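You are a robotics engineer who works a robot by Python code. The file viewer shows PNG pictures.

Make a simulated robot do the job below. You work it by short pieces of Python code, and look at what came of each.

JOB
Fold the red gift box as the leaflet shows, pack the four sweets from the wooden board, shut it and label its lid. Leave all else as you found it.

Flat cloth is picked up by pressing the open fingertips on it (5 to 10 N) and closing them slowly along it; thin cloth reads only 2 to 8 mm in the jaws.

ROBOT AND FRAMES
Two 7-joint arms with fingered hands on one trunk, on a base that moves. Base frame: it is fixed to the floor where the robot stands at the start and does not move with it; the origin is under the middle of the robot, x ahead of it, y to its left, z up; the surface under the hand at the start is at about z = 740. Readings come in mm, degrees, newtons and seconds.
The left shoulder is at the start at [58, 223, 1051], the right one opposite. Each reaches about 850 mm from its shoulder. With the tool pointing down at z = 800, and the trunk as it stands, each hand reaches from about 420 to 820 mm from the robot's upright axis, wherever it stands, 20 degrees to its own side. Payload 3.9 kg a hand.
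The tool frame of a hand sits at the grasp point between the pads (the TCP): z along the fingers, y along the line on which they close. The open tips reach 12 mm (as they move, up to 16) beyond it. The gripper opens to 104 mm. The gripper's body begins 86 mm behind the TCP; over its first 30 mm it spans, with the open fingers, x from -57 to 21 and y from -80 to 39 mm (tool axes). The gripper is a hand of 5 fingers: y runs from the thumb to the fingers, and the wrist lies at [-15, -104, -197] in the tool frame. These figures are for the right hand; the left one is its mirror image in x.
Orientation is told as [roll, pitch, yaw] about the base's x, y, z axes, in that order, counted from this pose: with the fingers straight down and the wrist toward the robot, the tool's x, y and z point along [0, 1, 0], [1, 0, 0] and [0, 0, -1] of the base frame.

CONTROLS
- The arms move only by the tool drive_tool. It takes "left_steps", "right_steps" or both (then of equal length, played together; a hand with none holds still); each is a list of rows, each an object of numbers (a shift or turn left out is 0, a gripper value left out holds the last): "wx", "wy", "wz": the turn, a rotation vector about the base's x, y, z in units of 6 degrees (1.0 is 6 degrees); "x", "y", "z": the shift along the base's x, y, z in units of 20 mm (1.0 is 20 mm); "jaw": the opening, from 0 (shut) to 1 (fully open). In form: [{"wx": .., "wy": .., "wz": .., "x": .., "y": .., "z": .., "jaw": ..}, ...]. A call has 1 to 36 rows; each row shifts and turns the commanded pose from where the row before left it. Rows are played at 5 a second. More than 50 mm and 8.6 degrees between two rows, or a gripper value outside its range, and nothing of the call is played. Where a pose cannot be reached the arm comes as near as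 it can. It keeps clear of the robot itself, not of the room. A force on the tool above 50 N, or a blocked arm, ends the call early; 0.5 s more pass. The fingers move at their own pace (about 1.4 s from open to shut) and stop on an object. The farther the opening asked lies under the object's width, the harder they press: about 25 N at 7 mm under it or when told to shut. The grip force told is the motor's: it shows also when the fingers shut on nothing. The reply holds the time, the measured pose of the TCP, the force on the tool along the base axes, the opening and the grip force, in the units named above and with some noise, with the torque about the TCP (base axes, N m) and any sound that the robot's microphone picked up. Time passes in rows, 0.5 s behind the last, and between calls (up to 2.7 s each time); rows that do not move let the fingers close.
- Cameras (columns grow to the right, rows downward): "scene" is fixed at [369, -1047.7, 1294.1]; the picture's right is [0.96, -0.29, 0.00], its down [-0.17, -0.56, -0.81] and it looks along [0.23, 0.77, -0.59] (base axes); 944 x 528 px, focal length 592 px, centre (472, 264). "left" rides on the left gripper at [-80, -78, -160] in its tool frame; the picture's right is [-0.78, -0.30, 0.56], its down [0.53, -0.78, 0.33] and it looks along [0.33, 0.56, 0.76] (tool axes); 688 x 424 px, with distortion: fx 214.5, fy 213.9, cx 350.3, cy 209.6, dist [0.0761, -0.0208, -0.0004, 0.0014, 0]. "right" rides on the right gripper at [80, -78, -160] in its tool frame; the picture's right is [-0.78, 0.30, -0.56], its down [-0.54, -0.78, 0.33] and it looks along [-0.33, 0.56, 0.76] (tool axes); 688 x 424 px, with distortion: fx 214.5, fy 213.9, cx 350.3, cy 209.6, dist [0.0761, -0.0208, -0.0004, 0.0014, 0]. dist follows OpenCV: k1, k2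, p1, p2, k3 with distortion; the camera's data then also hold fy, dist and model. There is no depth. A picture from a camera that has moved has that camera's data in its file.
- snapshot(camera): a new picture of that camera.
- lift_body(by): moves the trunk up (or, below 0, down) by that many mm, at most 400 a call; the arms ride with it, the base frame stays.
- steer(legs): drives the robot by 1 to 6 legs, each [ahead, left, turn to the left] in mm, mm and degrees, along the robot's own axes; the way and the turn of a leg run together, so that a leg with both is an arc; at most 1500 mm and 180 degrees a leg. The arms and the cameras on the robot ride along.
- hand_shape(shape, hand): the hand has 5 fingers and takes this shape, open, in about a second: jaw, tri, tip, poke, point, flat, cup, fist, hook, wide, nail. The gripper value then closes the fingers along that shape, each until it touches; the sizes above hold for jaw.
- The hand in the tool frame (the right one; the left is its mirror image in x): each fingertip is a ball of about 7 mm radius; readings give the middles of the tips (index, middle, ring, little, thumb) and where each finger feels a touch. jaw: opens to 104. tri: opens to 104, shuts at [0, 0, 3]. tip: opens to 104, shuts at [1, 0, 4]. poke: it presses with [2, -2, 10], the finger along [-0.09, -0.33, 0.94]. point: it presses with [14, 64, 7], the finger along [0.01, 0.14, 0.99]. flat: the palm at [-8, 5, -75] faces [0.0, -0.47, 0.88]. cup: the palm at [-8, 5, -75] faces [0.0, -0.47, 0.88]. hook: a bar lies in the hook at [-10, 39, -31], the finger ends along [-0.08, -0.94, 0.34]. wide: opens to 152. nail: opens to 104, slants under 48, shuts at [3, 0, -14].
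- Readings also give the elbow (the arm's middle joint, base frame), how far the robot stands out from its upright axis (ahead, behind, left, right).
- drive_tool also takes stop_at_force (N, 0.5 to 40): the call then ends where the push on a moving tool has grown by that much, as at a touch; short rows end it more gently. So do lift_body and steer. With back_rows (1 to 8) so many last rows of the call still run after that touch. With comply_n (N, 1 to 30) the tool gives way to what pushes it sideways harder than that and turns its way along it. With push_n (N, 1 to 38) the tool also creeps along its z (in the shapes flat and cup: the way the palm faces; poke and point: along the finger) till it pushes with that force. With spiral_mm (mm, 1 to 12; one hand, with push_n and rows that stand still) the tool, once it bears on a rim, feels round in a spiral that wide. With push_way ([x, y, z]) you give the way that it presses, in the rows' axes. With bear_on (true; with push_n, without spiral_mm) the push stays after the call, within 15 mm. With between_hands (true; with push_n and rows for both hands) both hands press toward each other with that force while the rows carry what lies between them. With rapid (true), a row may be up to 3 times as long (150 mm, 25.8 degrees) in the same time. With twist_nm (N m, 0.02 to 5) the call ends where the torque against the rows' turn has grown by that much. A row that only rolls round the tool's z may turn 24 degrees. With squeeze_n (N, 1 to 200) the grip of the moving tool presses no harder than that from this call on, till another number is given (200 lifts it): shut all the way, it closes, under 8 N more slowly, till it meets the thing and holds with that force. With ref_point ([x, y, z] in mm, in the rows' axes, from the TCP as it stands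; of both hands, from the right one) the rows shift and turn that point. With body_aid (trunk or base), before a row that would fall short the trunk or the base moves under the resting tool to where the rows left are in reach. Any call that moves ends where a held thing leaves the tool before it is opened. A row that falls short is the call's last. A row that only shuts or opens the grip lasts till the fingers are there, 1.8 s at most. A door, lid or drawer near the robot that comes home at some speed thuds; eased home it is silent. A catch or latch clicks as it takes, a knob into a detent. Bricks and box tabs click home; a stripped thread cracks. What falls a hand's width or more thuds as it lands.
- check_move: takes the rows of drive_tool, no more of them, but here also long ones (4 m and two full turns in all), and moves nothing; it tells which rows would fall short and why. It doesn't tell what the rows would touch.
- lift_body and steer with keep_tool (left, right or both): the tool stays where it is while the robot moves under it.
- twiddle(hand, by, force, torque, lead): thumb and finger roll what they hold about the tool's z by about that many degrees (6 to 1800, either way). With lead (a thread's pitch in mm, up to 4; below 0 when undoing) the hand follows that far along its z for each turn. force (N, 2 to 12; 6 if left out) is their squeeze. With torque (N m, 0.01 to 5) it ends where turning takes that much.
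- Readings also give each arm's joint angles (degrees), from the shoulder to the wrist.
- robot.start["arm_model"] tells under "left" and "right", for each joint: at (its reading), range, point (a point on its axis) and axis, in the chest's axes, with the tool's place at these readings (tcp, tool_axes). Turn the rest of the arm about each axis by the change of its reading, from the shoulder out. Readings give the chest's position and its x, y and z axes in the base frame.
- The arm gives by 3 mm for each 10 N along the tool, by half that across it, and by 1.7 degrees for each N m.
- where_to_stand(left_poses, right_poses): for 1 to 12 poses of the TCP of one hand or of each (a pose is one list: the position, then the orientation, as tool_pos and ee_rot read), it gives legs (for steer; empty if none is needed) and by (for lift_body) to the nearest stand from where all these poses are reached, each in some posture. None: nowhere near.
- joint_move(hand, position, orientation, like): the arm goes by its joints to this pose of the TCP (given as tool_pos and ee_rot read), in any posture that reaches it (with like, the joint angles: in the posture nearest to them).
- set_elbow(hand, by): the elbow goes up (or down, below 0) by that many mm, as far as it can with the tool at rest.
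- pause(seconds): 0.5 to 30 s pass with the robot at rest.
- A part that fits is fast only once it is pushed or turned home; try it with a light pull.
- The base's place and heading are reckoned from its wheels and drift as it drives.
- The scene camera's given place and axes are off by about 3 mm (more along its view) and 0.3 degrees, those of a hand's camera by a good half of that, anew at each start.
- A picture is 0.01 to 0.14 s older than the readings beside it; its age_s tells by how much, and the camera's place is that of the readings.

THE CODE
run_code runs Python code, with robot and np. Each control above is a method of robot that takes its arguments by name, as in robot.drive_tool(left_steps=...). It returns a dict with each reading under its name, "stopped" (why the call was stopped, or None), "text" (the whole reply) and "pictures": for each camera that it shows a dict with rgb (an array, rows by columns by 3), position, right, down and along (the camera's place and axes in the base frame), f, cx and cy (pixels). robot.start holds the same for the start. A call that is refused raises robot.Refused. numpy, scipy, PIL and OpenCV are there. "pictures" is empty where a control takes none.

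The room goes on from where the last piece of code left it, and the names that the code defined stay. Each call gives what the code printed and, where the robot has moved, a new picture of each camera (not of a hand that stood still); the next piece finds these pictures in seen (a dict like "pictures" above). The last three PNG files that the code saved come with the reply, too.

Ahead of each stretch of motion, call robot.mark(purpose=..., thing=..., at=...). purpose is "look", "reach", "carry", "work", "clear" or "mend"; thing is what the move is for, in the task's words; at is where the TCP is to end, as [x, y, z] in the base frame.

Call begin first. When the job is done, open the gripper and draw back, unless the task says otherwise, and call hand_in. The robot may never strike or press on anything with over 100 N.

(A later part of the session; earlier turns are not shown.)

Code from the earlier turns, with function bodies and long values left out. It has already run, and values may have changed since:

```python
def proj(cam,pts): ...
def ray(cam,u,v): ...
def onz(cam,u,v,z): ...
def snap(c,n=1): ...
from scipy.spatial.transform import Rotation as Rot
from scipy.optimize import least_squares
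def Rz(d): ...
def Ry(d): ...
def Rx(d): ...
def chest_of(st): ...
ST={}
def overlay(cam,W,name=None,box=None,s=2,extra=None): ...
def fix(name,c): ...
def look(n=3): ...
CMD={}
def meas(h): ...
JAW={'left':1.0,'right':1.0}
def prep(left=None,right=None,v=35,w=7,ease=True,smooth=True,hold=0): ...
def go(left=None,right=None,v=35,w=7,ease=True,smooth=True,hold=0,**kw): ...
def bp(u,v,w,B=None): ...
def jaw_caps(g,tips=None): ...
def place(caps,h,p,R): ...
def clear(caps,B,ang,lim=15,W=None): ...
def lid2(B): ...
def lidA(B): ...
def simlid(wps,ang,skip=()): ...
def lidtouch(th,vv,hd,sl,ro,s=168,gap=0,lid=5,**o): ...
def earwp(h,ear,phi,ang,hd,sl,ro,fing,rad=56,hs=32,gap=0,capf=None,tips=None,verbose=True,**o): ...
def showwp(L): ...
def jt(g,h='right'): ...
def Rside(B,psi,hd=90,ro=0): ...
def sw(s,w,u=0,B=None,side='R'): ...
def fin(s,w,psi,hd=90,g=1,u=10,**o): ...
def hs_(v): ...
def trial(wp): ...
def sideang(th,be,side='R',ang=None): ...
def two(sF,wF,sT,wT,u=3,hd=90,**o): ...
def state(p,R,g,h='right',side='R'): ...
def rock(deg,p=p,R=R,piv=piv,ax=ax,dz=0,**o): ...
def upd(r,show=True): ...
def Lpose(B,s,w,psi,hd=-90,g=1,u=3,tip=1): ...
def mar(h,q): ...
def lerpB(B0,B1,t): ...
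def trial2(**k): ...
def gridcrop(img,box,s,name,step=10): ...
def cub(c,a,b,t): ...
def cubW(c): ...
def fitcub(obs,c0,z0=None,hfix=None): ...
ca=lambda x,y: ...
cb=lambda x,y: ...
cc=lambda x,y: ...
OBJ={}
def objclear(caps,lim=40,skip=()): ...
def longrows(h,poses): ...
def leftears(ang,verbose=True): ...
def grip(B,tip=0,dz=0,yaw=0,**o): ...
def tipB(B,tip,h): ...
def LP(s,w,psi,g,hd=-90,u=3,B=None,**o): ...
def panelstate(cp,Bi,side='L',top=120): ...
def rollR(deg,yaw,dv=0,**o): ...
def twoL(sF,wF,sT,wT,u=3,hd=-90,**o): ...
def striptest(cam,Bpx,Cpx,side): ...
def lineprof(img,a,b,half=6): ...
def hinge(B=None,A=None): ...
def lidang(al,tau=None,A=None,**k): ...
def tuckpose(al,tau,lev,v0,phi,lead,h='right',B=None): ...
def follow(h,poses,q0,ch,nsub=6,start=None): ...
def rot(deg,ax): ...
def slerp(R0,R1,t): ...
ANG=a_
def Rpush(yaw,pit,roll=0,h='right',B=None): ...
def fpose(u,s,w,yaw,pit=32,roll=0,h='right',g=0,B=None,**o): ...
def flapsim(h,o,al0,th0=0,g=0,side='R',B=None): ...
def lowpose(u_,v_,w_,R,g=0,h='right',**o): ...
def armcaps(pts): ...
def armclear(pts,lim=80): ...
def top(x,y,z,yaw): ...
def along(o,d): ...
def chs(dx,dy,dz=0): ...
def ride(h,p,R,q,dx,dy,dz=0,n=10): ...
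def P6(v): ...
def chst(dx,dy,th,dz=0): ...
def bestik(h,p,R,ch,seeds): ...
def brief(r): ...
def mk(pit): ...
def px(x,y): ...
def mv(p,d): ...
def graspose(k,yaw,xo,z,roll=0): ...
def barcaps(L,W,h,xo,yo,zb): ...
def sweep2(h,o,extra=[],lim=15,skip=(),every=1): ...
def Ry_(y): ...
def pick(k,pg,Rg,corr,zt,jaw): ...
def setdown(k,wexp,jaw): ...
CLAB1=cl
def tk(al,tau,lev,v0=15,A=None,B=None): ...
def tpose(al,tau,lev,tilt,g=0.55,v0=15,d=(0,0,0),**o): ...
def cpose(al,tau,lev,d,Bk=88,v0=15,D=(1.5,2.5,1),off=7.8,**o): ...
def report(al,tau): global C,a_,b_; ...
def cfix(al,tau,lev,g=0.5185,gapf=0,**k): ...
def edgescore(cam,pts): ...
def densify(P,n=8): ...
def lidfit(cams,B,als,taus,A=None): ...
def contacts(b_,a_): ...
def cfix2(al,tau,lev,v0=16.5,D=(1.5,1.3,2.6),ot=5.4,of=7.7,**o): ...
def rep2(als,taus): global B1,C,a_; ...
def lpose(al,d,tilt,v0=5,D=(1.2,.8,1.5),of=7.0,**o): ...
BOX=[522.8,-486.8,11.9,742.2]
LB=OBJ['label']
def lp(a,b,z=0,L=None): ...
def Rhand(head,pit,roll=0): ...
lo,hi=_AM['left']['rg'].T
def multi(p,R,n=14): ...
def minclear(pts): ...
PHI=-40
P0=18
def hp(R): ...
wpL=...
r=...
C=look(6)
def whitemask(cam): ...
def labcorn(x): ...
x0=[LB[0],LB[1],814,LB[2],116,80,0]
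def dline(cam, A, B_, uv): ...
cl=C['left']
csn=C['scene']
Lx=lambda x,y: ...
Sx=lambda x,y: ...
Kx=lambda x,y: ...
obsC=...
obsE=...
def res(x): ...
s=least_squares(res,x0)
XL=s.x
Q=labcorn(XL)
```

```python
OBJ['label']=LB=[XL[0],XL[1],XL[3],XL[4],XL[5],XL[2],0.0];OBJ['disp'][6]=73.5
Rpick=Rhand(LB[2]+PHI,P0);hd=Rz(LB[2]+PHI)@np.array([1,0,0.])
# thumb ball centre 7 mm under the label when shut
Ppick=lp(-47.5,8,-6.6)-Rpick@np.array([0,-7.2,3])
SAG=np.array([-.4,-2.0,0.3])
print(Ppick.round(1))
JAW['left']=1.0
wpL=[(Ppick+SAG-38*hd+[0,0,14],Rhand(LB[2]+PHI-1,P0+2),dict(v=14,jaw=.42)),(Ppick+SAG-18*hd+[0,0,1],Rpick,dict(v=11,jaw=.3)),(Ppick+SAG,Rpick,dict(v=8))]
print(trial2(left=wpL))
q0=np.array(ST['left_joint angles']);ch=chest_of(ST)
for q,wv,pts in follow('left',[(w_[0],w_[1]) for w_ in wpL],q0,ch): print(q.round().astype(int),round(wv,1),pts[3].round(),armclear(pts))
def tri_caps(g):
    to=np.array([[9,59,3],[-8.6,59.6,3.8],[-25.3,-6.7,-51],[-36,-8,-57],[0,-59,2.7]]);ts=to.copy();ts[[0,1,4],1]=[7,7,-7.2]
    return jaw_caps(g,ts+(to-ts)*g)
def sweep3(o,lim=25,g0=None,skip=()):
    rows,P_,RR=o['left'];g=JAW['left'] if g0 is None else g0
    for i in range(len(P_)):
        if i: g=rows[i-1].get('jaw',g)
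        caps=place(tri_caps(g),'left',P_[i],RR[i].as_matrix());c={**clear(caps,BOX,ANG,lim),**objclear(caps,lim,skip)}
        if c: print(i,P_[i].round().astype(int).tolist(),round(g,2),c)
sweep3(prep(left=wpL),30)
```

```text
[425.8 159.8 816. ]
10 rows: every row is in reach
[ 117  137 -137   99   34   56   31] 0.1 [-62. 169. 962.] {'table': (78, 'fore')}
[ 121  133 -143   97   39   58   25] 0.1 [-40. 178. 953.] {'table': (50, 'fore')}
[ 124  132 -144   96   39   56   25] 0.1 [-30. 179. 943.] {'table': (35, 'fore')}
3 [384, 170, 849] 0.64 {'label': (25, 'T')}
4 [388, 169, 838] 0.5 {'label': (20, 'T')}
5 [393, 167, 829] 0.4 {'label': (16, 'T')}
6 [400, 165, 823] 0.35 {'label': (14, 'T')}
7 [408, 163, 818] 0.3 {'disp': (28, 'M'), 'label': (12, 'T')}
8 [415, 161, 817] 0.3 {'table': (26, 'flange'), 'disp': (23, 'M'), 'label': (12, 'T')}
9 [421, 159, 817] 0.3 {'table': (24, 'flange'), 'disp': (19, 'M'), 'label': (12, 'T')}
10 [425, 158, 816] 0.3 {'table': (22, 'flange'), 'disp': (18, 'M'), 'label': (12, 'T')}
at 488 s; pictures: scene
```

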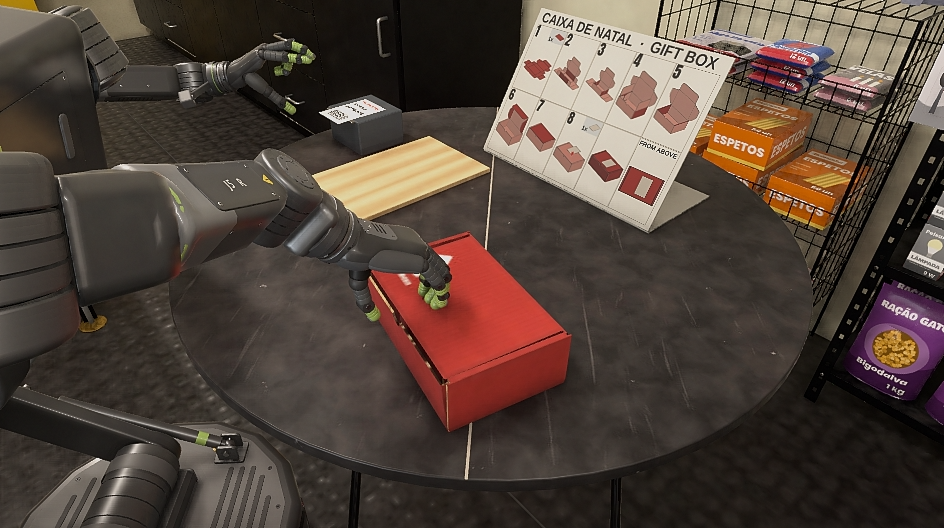

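```python
robot.mark(purpose='reach',thing='label',at=[float(x) for x in Ppick])
r=go(left=wpL)
C=look(6)
p_,R_=meas('left');tp=[p_+R_@np.array(t) for t in ST['left_fingertips']]
print([ (Rz(LB[2]).T@(t-XL[:3])).round(1).tolist() for t in tp],ST['left_elbow'])
overlay(C['left'],{'l':labcorn(XL)},'c1.png',box=(270,150,470,300),s=6,extra=[tp[0],tp[1],tp[4]])
overlay(C['scene'],{'l':labcorn(XL)},'c2.png',box=(270,70,410,170),s=9,extra=[tp[0],tp[1],tp[4]])
```

```text
t 490.2 stopped: None
  left [424.4, 158.9, 815.1] [-0.1, -71.8, -16.0] F [-0.3, -1.0, 0.4] M [0.02, -0.05, -0.01] gap 31.7 0.0 q [132, 139, -140, 96, 24, 50, 36]
  right [449.0, -485.4, 826.5] [0.5, -5.6, 12.2] F [-0.4, 0.2, 3.9] M [-0.01, -0.11, -0.03] gap 54.6 0.1 q [122, 35, -121, 122, 48, -49, 83]
  > right_touch: [[9.3, 37.6, 12.2], [-9.2, 33.4, 12.3], -, -, -]
   left rows 10 off [-1.   1.1 -1.2] 0.3
[[-45.5, -5.0, 21.7], [-35.8, 7.9, 19.5], [-75.6, 62.4, 11.3], [-73.5, 75.7, 12.2], [-53.1, 11.3, -24.4]] [-43.7, 149.9, 904.0]
c1.png box (270, 150, 470, 300) scale 6
c2.png box (270, 70, 410, 170) scale 9
at 490 s; pictures: scene, left, c1.png, c2.png
```

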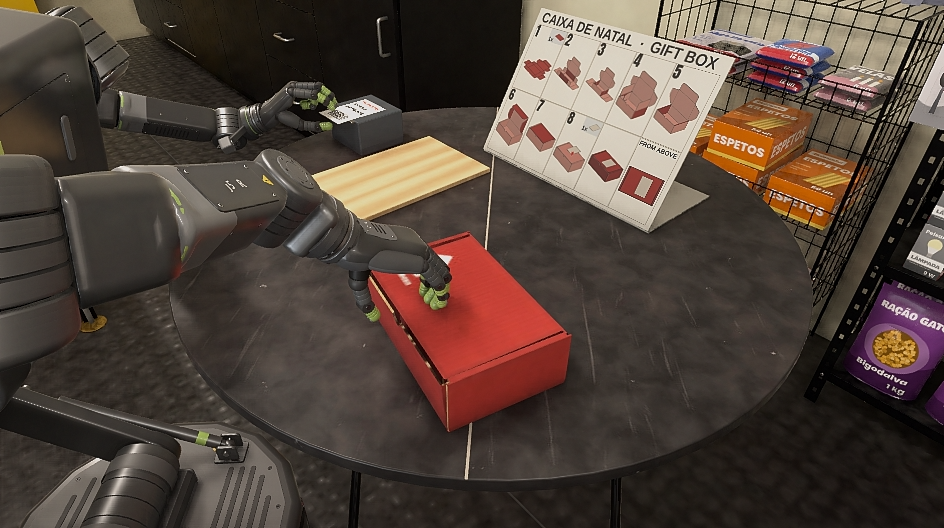

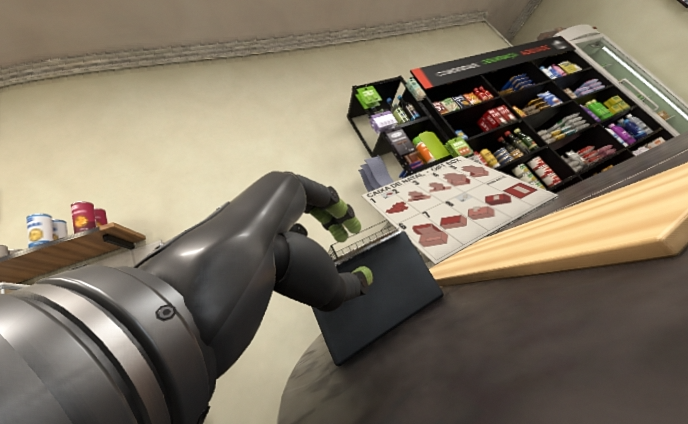

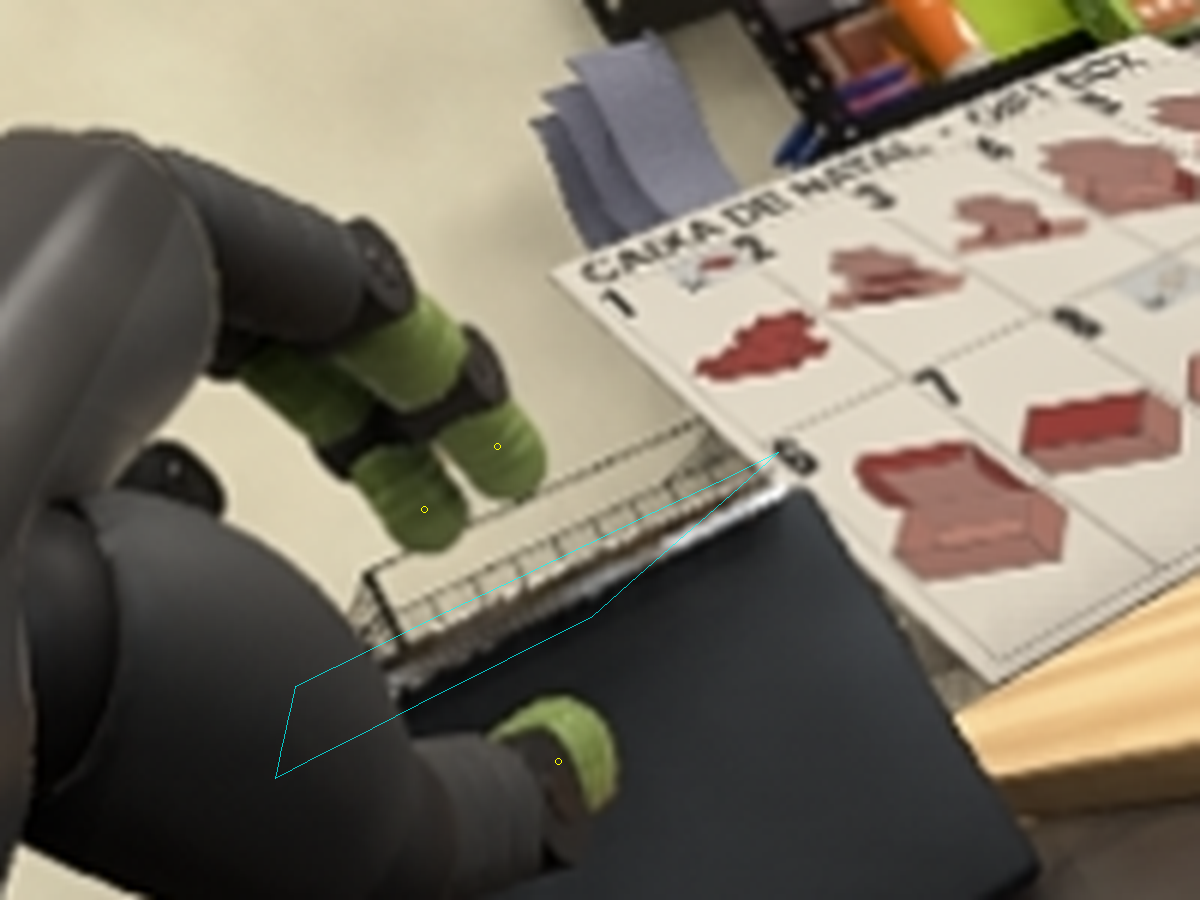

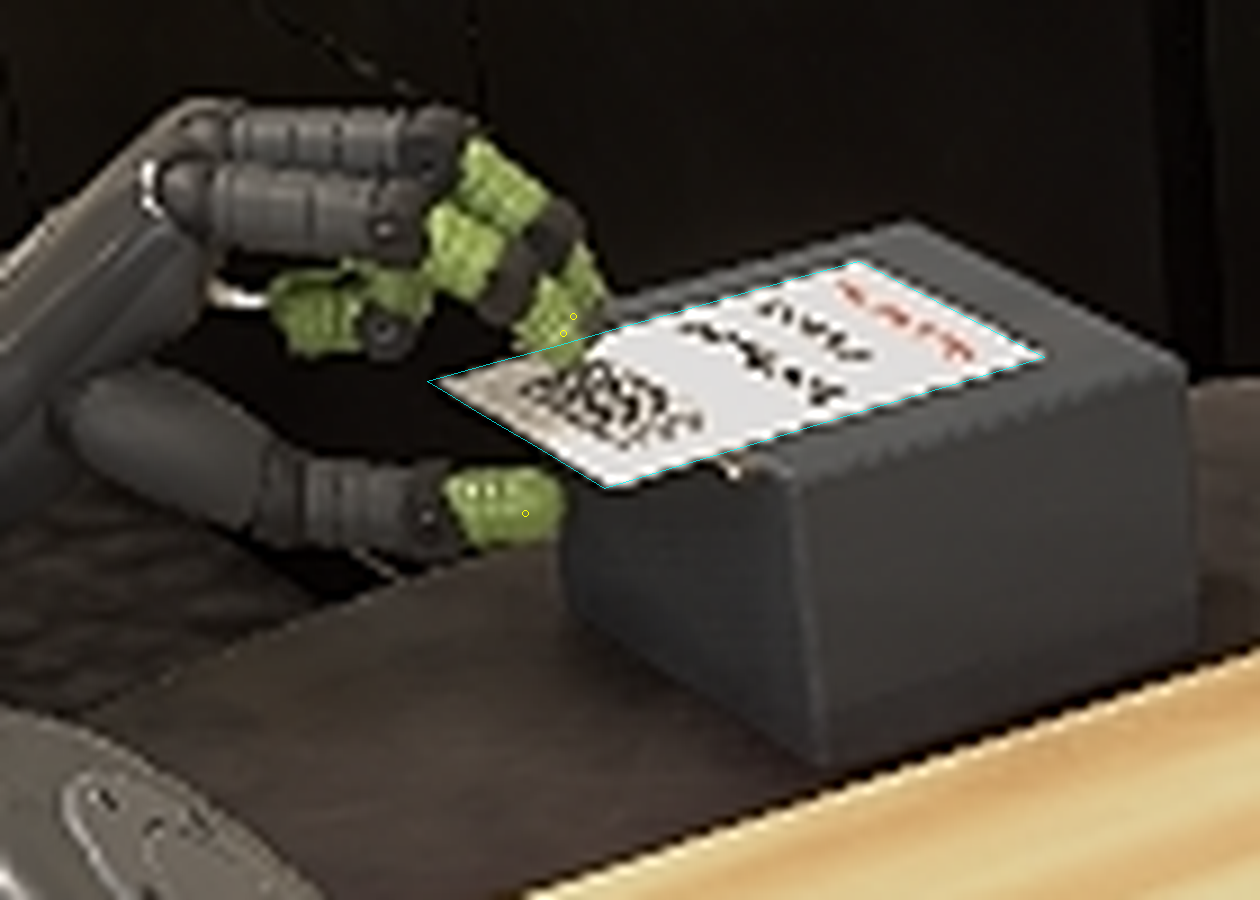

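```python
tgt=CMD['left'][0]+Rz(LB[2])@np.array([1.2,0,2.3])
robot.mark(purpose='reach',thing='label',at=[float(x) for x in tgt])
r=go(left=[(tgt,None,dict(n=2,jaw=0.0))],hold=3,squeeze_n=12)
C=look(4)
p_,R_=meas('left');tp=[p_+R_@np.array(t) for t in ST['left_fingertips']]
print([ (Rz(LB[2]).T@(t-XL[:3])).round(1).tolist() for t in tp],ST['left_elbow'])
overlay(C['left'],{'l':labcorn(XL)},'c1.png',box=(270,150,470,300),s=6,extra=[tp[0],tp[1],tp[4]])
overlay(C['scene'],{'l':labcorn(XL)},'c2.png',box=(270,70,410,170),s=9,extra=[tp[0],tp[1],tp[4]])
```

```text
t 493.2 stopped: None
  left [426.7, 156.8, 820.1] [-0.2, -72.0, -16.0] F [0.7, -1.3, 1.2] M [-0.01, -0.04, -0.05] gap 0.0 12.0 q [132, 139, -140, 96, 24, 50, 36]
  right [448.7, -485.5, 826.3] [0.4, -5.6, 12.1] F [-0.5, -0.2, 3.6] M [-0.01, -0.13, 0.05] gap 54.5 0.0 q [122, 35, -121, 122, 48, -49, 83]
  > left_mean force: [0.68, -0.25, 0.97]
  > left_touch: [[-8.1, 0.9, 5.3], [9.1, -0.1, 5.1], -, -, [0.4, -1.2, 0.8]]
  > right_mean force: [-1.25, 0.14, 4.08]
  > right_touch: [-, [-9.4, 33.4, 11.9], -, -, -]
   left rows 6 off [ 0.2 -1.5  1.5] 0.3
[[-48.8, -4.0, 9.6], [-38.1, 9.8, 8.1], [-78.7, 63.7, 17.6], [-76.0, 75.1, 19.5], [-47.2, 3.9, -1.5]] [-45.8, 152.8, 900.4]
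c1.png box (270, 150, 470, 300) scale 6
c2.png box (270, 70, 410, 170) scale 9
at 493 s; pictures: scene, left, c1.png, c2.png
```

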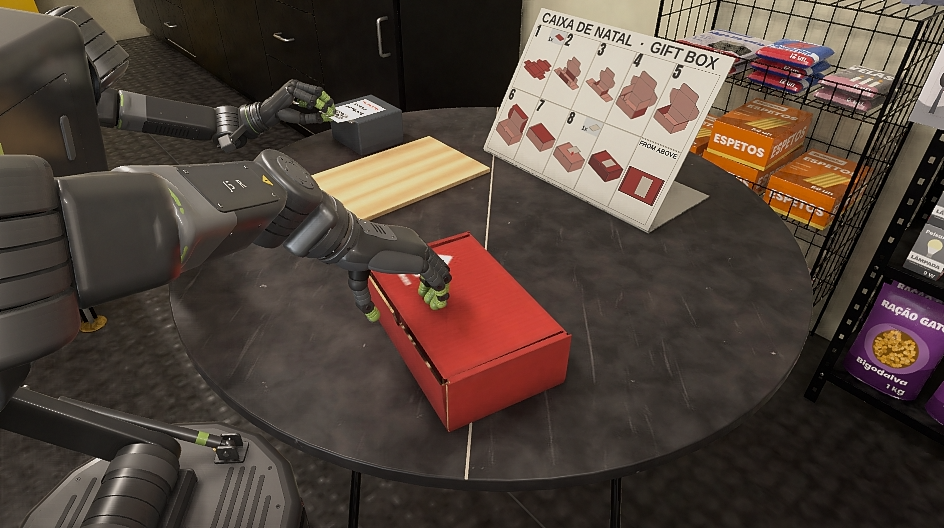

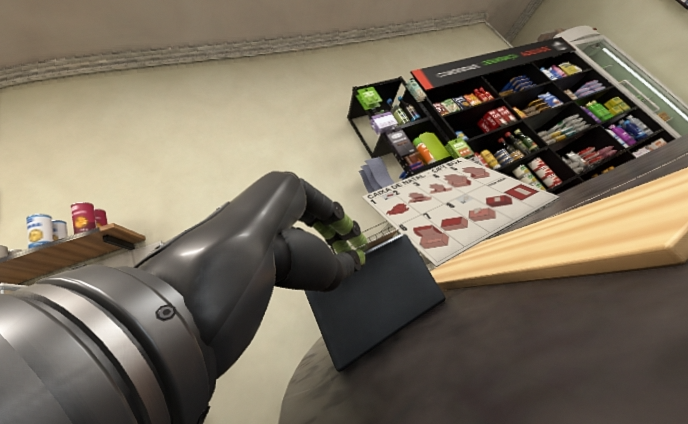

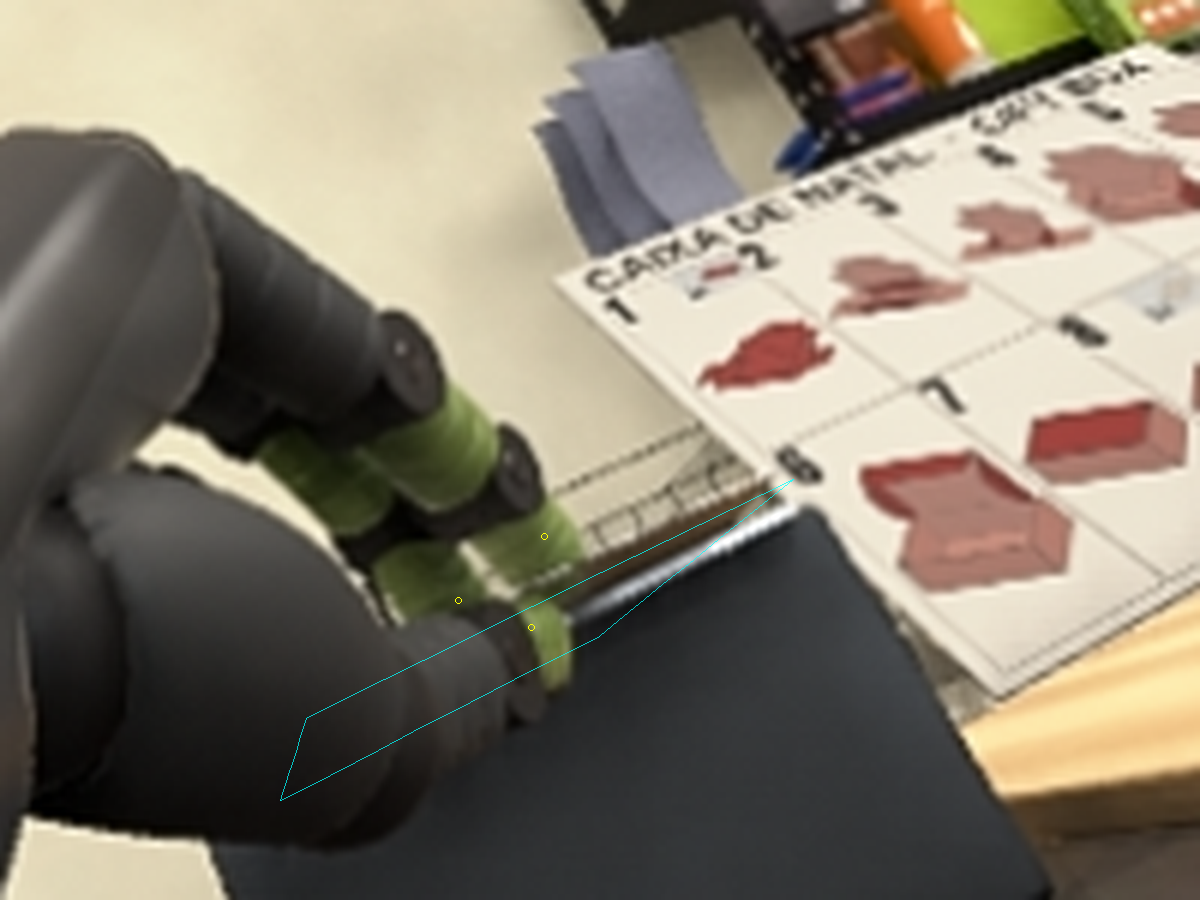

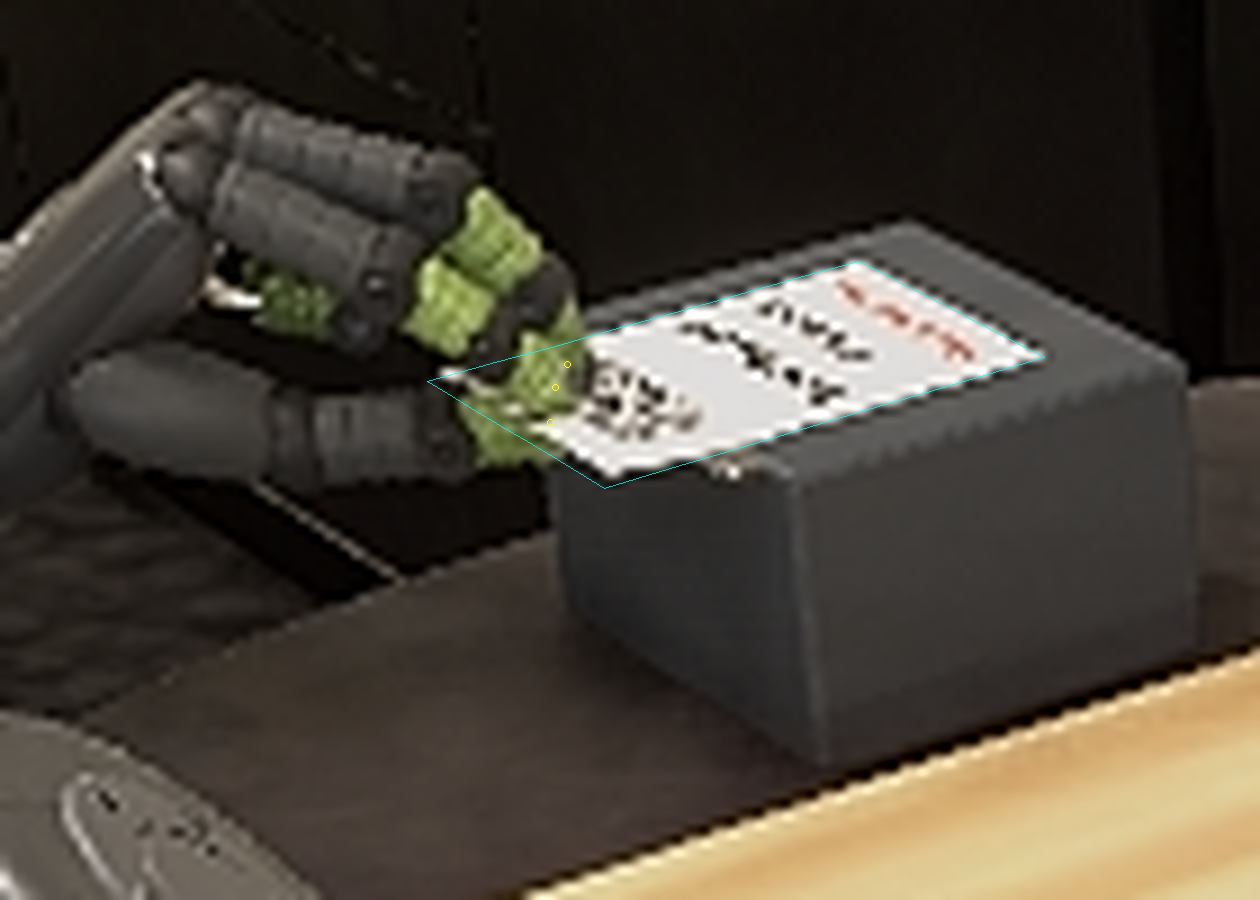

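```python
Pg=CMD['left'][0].copy();bax=Rz(LB[2])@np.array([0,1,0.]);aax=Rz(LB[2])@np.array([1,0,0.])
def peel(L,th,rot_,**o): return (Pg+aax*L*(1-np.cos(np.radians(th)))+np.array([0,0,L*np.sin(np.radians(th))-3]),Rot.from_rotvec(bax*np.radians(rot_)).as_matrix()@Rpick,o)
wpL=[peel(45,36,8,v=6,w=3),peel(85,39,14,v=6,w=3),peel(125,40,16,v=6,w=3)]
for w_ in wpL: print(w_[0].round(1),hp(w_[1]))
t_=trial2(left=wpL);print(t_)
sweep3(prep(left=wpL),20,0,skip=('label',))
if 'every row' in t_:
    robot.mark(purpose='work',thing='label',at=[float(x) for x in wpL[-1][0]])
    r=go(left=wpL,stop_at_force=5)
    C=look(4)
    overlay(C['left'],{'l':labcorn(XL)},'c1.png',box=(270,150,500,350),s=5)
    overlay(C['scene'],{'l':labcorn(XL)},'c2.png',box=(260,30,420,170),s=7)
```

```text
[434.4 161.8 842. ] (np.float64(-14.0), np.float64(24.0), np.float64(-5.0))
[443.8 166.  869.1] (np.float64(-12.0), np.float64(28.0), np.float64(-9.0))
[453.2 170.2 895.9] (np.float64(-12.0), np.float64(30.0), np.float64(-10.0))
15 rows: every row is in reach
0 [427, 158, 819] 0 {'disp': (9, 'M')}
1 [428, 159, 822] 0 {'disp': (10, 'M')}
2 [429, 160, 827] 0 {'disp': (13, 'M')}
3 [431, 160, 832] 0 {'disp': (14, 'T')}
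4 [433, 161, 838] 0 {'disp': (15, 'T')}
5 [435, 162, 844] 0 {'disp': (18, 'T')}
t 496.9 stopped: None
  left [452.8, 170.3, 895.3] [-19.7, -58.6, 2.2] F [0.2, -0.1, 0.9] M [0.0, 0.0, -0.02] gap 0.0 9.1 q [112, 132, -119, 107, 32, 31, 53]
  right [449.1, -485.5, 826.4] [0.3, -5.5, 12.1] F [-1.1, 0.2, 4.5] M [-0.01, -0.12, -0.02] gap 54.4 0.1 q [122, 35, -121, 122, 48, -49, 83]
  > left_touch: [[-6.6, -0.7, 2.2], [6.1, 1.3, 5.3], -, -, [-0.8, -0.3, 3.3]]
  > right_touch: [-, [-10.5, 33.5, 12.2], -, -, -]
   left rows 15 off [-0.4  0.1 -0.6] 0.5
c1.png box (270, 150, 500, 350) scale 5
c2.png box (260, 30, 420, 170) scale 7
at 497 s; pictures: scene, left, c1.png, c2.png
```

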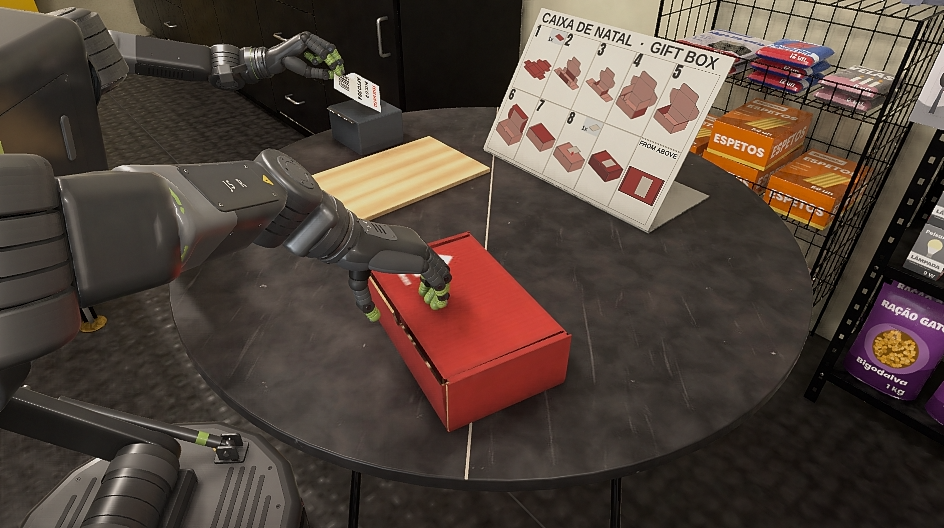

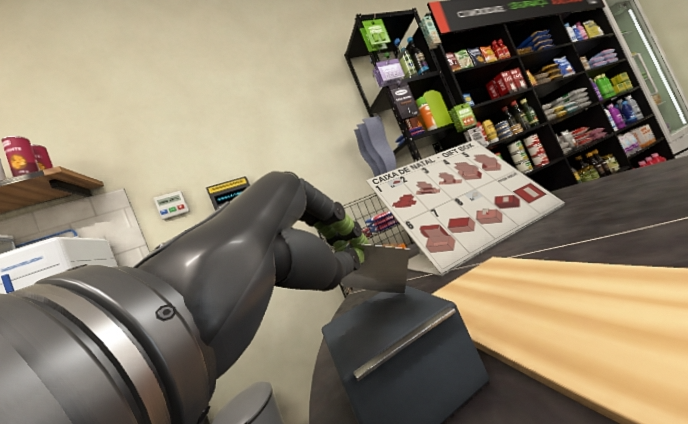

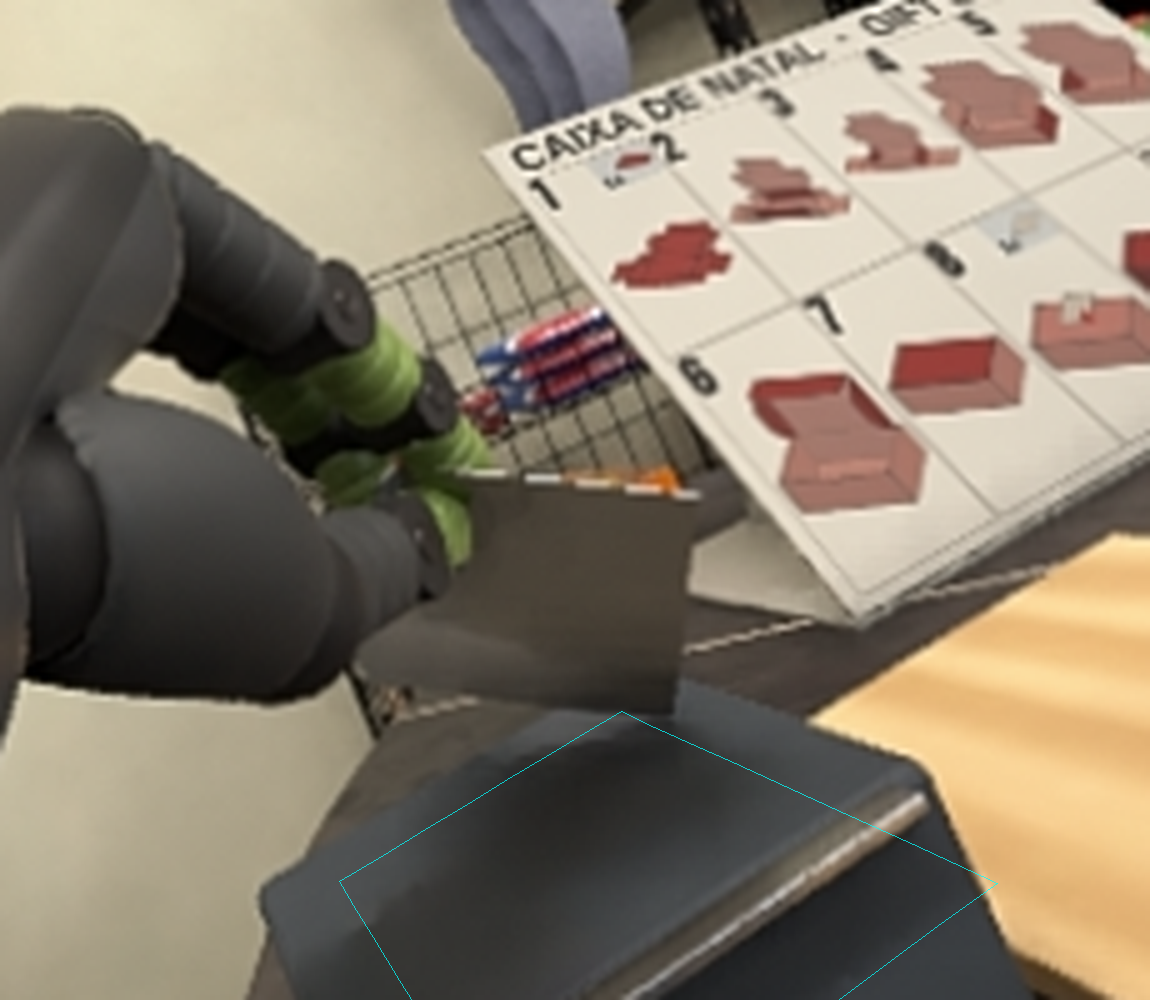

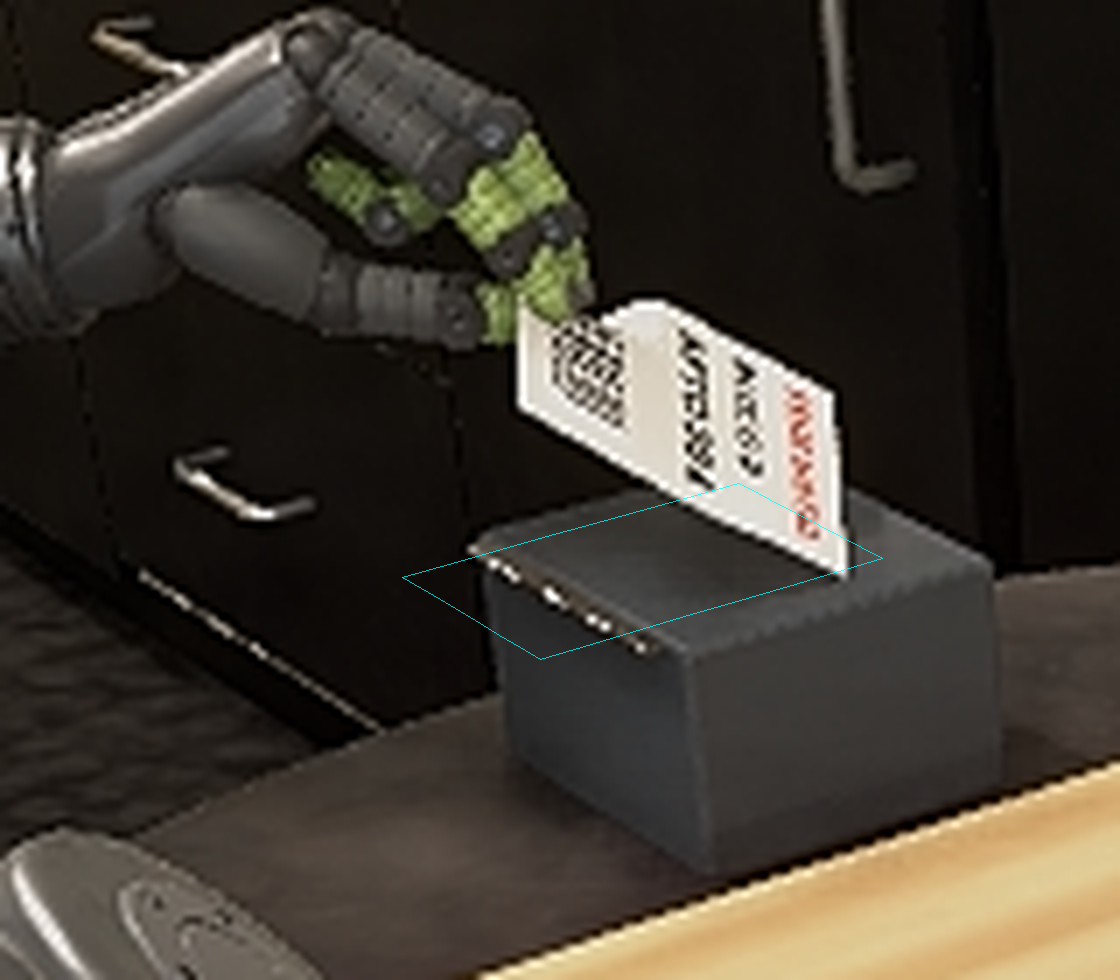

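```python
C['left']=fix('left',snap('left',10));C['scene']=fix('scene',snap('scene',16))
gridcrop(C['scene']['rgb'],(315,50,400,125),14,'c2.png',step=5)
g=np.clip(C['left']['rgb'].astype(float)*2.0-20,0,255).astype(np.uint8)
gridcrop(g,(320,220,430,310),11,'c1.png',step=5)
print(ST['left_fingertips'],ST['left_touch'])
```

```text
[[-8.3, 4.2, 4.2], [9.5, 3.8, 4.4], [25.1, -4.2, -66.1], [37.1, -6.4, -71.1], [-0.3, -5.6, 2.9]] [[-6.6, -0.7, 2.2], [6.1, 1.3, 5.3], None, None, [-0.8, -0.3, 3.3]]
at 497 s; pictures: c2.png, c1.png
```

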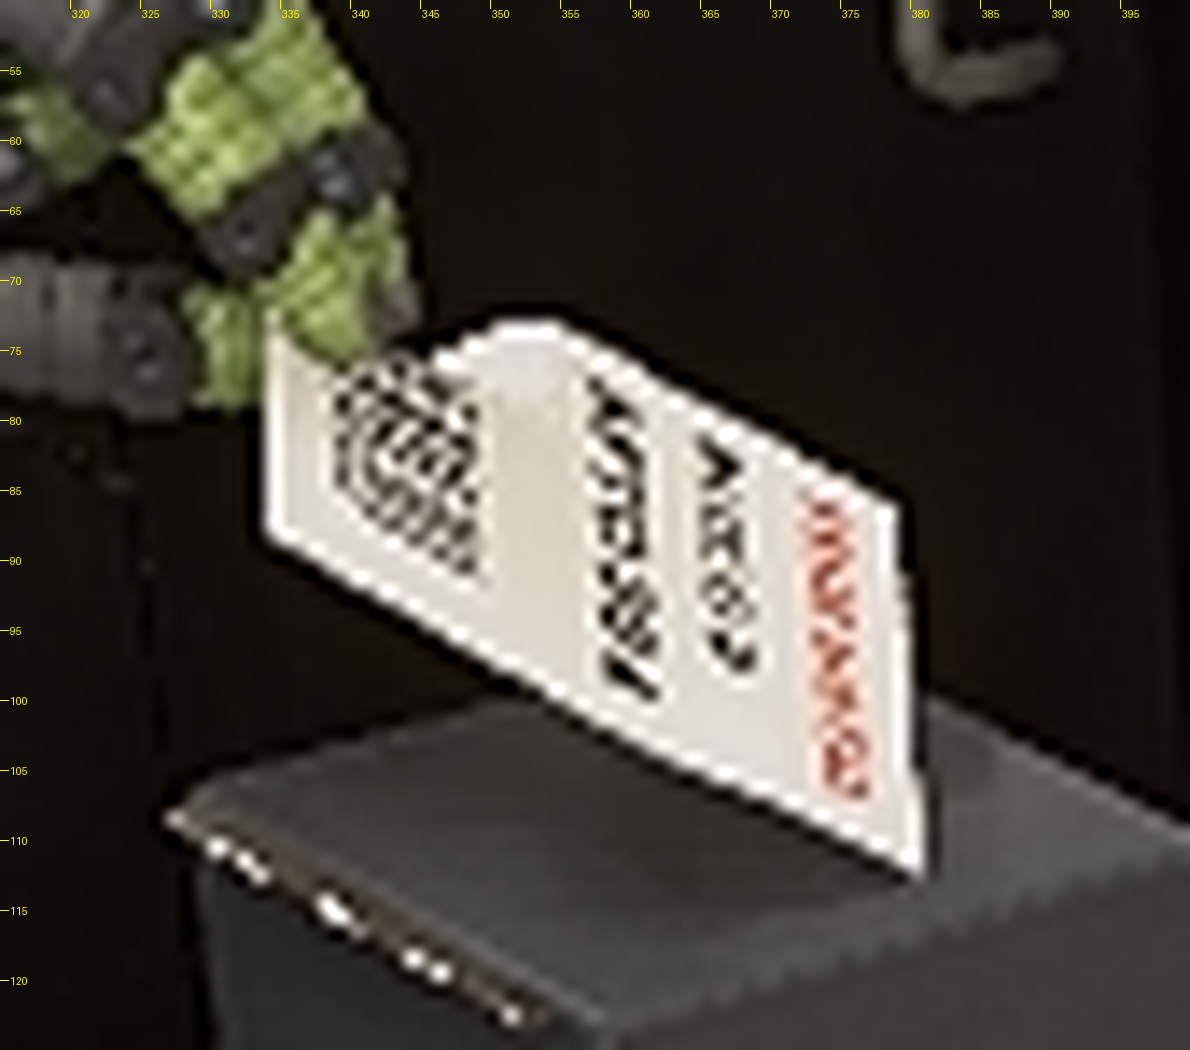

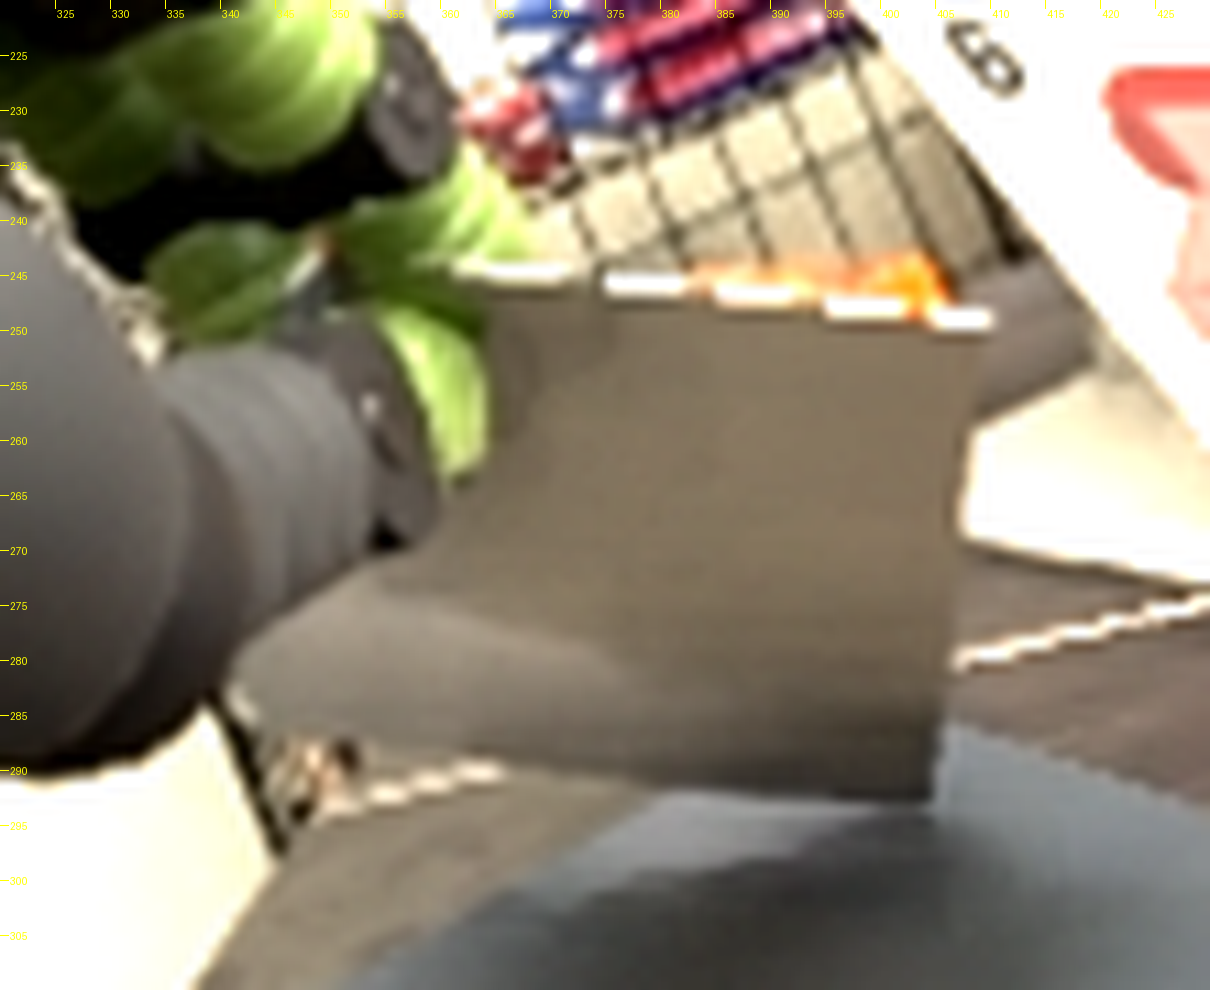

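```python
cl,csn=C['left'],C['scene']
def tri2(obs):
    s=least_squares(lambda x:np.concatenate([proj(c,x)-np.array(uv) for c,uv in obs]),np.array([480,150,860.]));return s.x,np.abs(s.fun).max()
p_,R_=meas('left');Q={}
for n,a,b in(('nr',(333.8,88.3),(410,249)),('fr',(381.3,112.8),(404.7,293)),('fl',(379,85.7),(346,287.3))):
    x,e=tri2([(csn,a),(cl,b)]);Q[n]=x;print(n,x.round(1),round(e,1),'labframe',(Rz(LB[2]).T@(x-XL[:3])).round(1),'tool',(R_.T@(x-p_)).round(1))
print(np.linalg.norm(Q['nr']-Q['fr']),np.linalg.norm(Q['fl']-Q['fr']))
ea=Q['fr']-Q['nr'];ea/=np.linalg.norm(ea);eb=Q['fl']-Q['fr'];eb-=ea*(eb@ea);eb/=np.linalg.norm(eb);en=np.cross(ea,eb)
print('labframe axes',(Rz(LB[2]).T@np.c_[ea,eb,en]).T.round(2));print('tool axes',(R_.T@np.c_[ea,eb,en]).T.round(2))
print('pinch in label',(np.c_[ea,eb,en].T@(p_+R_@np.array([0,0,3.5])-Q['nr'])).round(1))
for t in ST['left_fingertips']: print((np.c_[ea,eb,en].T@(p_+R_@np.array(t)-Q['nr'])).round(1))
```

```text
nr [439.9 127.4 882. ] 0.0 labframe [-48.4 -26.9  67.2] tool [-41.8 -18.9   9.1]
fr [530.8 147.  814.6] 0.2 labframe [ 42.6 -46.1  -0.2] tool [ 11.6 -28.8 110.4]
fl [539.3 213.9 844.7] 1.5 labframe [77.7 11.5 29.9] tool [72.1  2.7 82. ]
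114.89160881684556 73.85865157595742
labframe axes [[ 0.79 -0.17 -0.59]
 [ 0.47  0.78  0.41]
 [ 0.39 -0.6   0.7 ]]
tool axes [[ 0.46 -0.09  0.88]
 [ 0.82  0.43 -0.39]
 [-0.34  0.9   0.27]]
pinch in label [12.9 44.4  1.2]
[ 9.3 39.1  8. ]
[17.7 53.4  1.6]
[-36.5  90.1 -29.9]
[-35.1 100.9 -37.3]
[12.7 42.  -3.9]
at 497 s; pictures: none, as the robot has not moved
```

```python
Lt=R_.T@np.c_[ea,eb,en]      # label axes in the tool frame
def Rput(th,yaw=0,roll=0): return Rz(BOX[2]+yaw)@Ry(th)@Rx(roll)@Lt.T
print(ST['left_elbow'],ST['chest position'],ST.get('trunk travel left (down, up)'))
ch=chest_of(ST);q0=np.array(ST['left_joint angles'])
for th in(35,45,55):
    R=Rput(th);print(th,hp(R))
    for P_ in(bp(-30,-18,185),bp(-44,-18,102)):
        sol=multi(P_,R,40);s=''
        for sg in(-1,1):
            ss=[x for x in sol if x[0][5]*sg>0 and np.minimum(x[0]-lo,hi-x[0]).min()>3 and x[0][2]<20]
            if ss:
                for f in(max,min):
                    q,pts=f(ss,key=lambda x:x[1][3][2]);s+='\n     '+str(q.round().astype(int).tolist())+' elb '+str(pts[3].round().astype(int).tolist())+' clr %d'%minclear(pts)
        print('  ',P_.round(),clear(place(tri_caps(0),'left',P_,R),BOX,ANG,25),s)
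rr=robot.check_move(left_steps=[{'z':2.0}]);print({k:v for k,v in rr.items() if k!='pictures'})
```

```text
[-42.2, 186.3, 990.3] [4.3, -316.8, 1051.5] [-172.0, 219.0]
35 (np.float64(14.0), np.float64(17.0), np.float64(-33.0))
   [ 497. -511.  928.] {} 
     [62, -6, -82, 91, -58, -108, 107] elb [331, -217, 847] clr 52
     [31, -19, -52, 91, -92, -73, 98] elb [179, -255, 765] clr -31
     [58, -7, -78, 91, 118, 105, -75] elb [317, -218, 832] clr 37
     [31, -19, -52, 91, 88, 74, -82] elb [181, -254, 765] clr -30
   [ 483. -513.  845.] {'F': (1, 'Tb'), 'lid': (7, 'T'), 'tuck': (7, 'T'), 'table': (15, 'wrist')} 
     [55, -6, -86, 83, -62, -108, 118] elb [301, -214, 815] clr 20
     [23, -19, -51, 83, -102, -72, 112] elb [144, -242, 750] clr -45
     [52, -7, -84, 83, 115, 105, -64] elb [292, -213, 806] clr 11
     [24, -18, -52, 83, 80, 73, -68] elb [149, -240, 750] clr -45
45 (np.float64(13.0), np.float64(26.0), np.float64(-35.0))
   [ 497. -511.  928.] {} 
     [61, -8, -76, 94, -51, -109, 103] elb [326, -226, 847] clr 51
     [36, -20, -54, 94, -78, -83, 91] elb [203, -261, 777] clr -18
     [57, -9, -72, 94, 124, 105, -80] elb [308, -229, 829] clr 33
     [36, -20, -54, 94, 102, 83, -89] elb [204, -261, 777] clr -18
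   [ 483. -513.  845.] {'F': (9, 'Tb'), 'lid': (10, 'T'), 'tuck': (12, 'T')} 
     [57, -7, -85, 88, -50, -111, 116] elb [311, -217, 826] clr 31
     [25, -19, -52, 88, -89, -76, 103] elb [151, -249, 754] clr -41
     [47, -8, -75, 88, 118, 102, -70] elb [272, -218, 793] clr -3
     [25, -19, -52, 88, 91, 76, -77] elb [153, -248, 754] clr -41
55 (np.float64(13.0), np.float64(35.0), np.float64(-35.0))
   [ 497. -511.  928.] {} 
     [52, -14, -62, 96, -54, -104, 93] elb [283, -249, 819] clr 23
     [42, -20, -54, 96, -66, -93, 87] elb [230, -269, 795] clr -1
     [55, -12, -65, 96, 129, 107, -85] elb [298, -244, 828] clr 33
     [42, -20, -54, 96, 114, 93, -93] elb [231, -269, 795] clr -1
   [ 483. -513.  845.] {'F': (16, 'T'), 'lid': (10, 'T'), 'tuck': (17, 'T')} 
     [39, -14, -62, 91, -64, -95, 100] elb [227, -235, 774] clr -21
     [29, -20, -53, 91, -75, -84, 96] elb [172, -254, 762] clr -33
     [50, -9, -72, 91, 128, 106, -73] elb [281, -224, 802] clr 7
     [29, -20, -53, 91, 104, 83, -84] elb [169, -255, 762] clr -34
{'stopped': None, 'text': 'every row is in reach\nleft fingertips at the last pose, as now bent (base frame): [[456.0, 162.0, 939.0], [461.0, 179.0, 935.0], [404.0, 215.0, 961.0], [401.0, 228.0, 959.0], [452.0, 171.0, 930.0]]', 'every row is in reach': '', 'left fingertips at the last pose, as now bent (base frame)': [[456.0, 162.0, 939.0], [461.0, 179.0, 935.0], [404.0, 215.0, 961.0], [401.0, 228.0, 959.0], [452.0, 171.0, 930.0]]}
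at 497 s; pictures: scene
```

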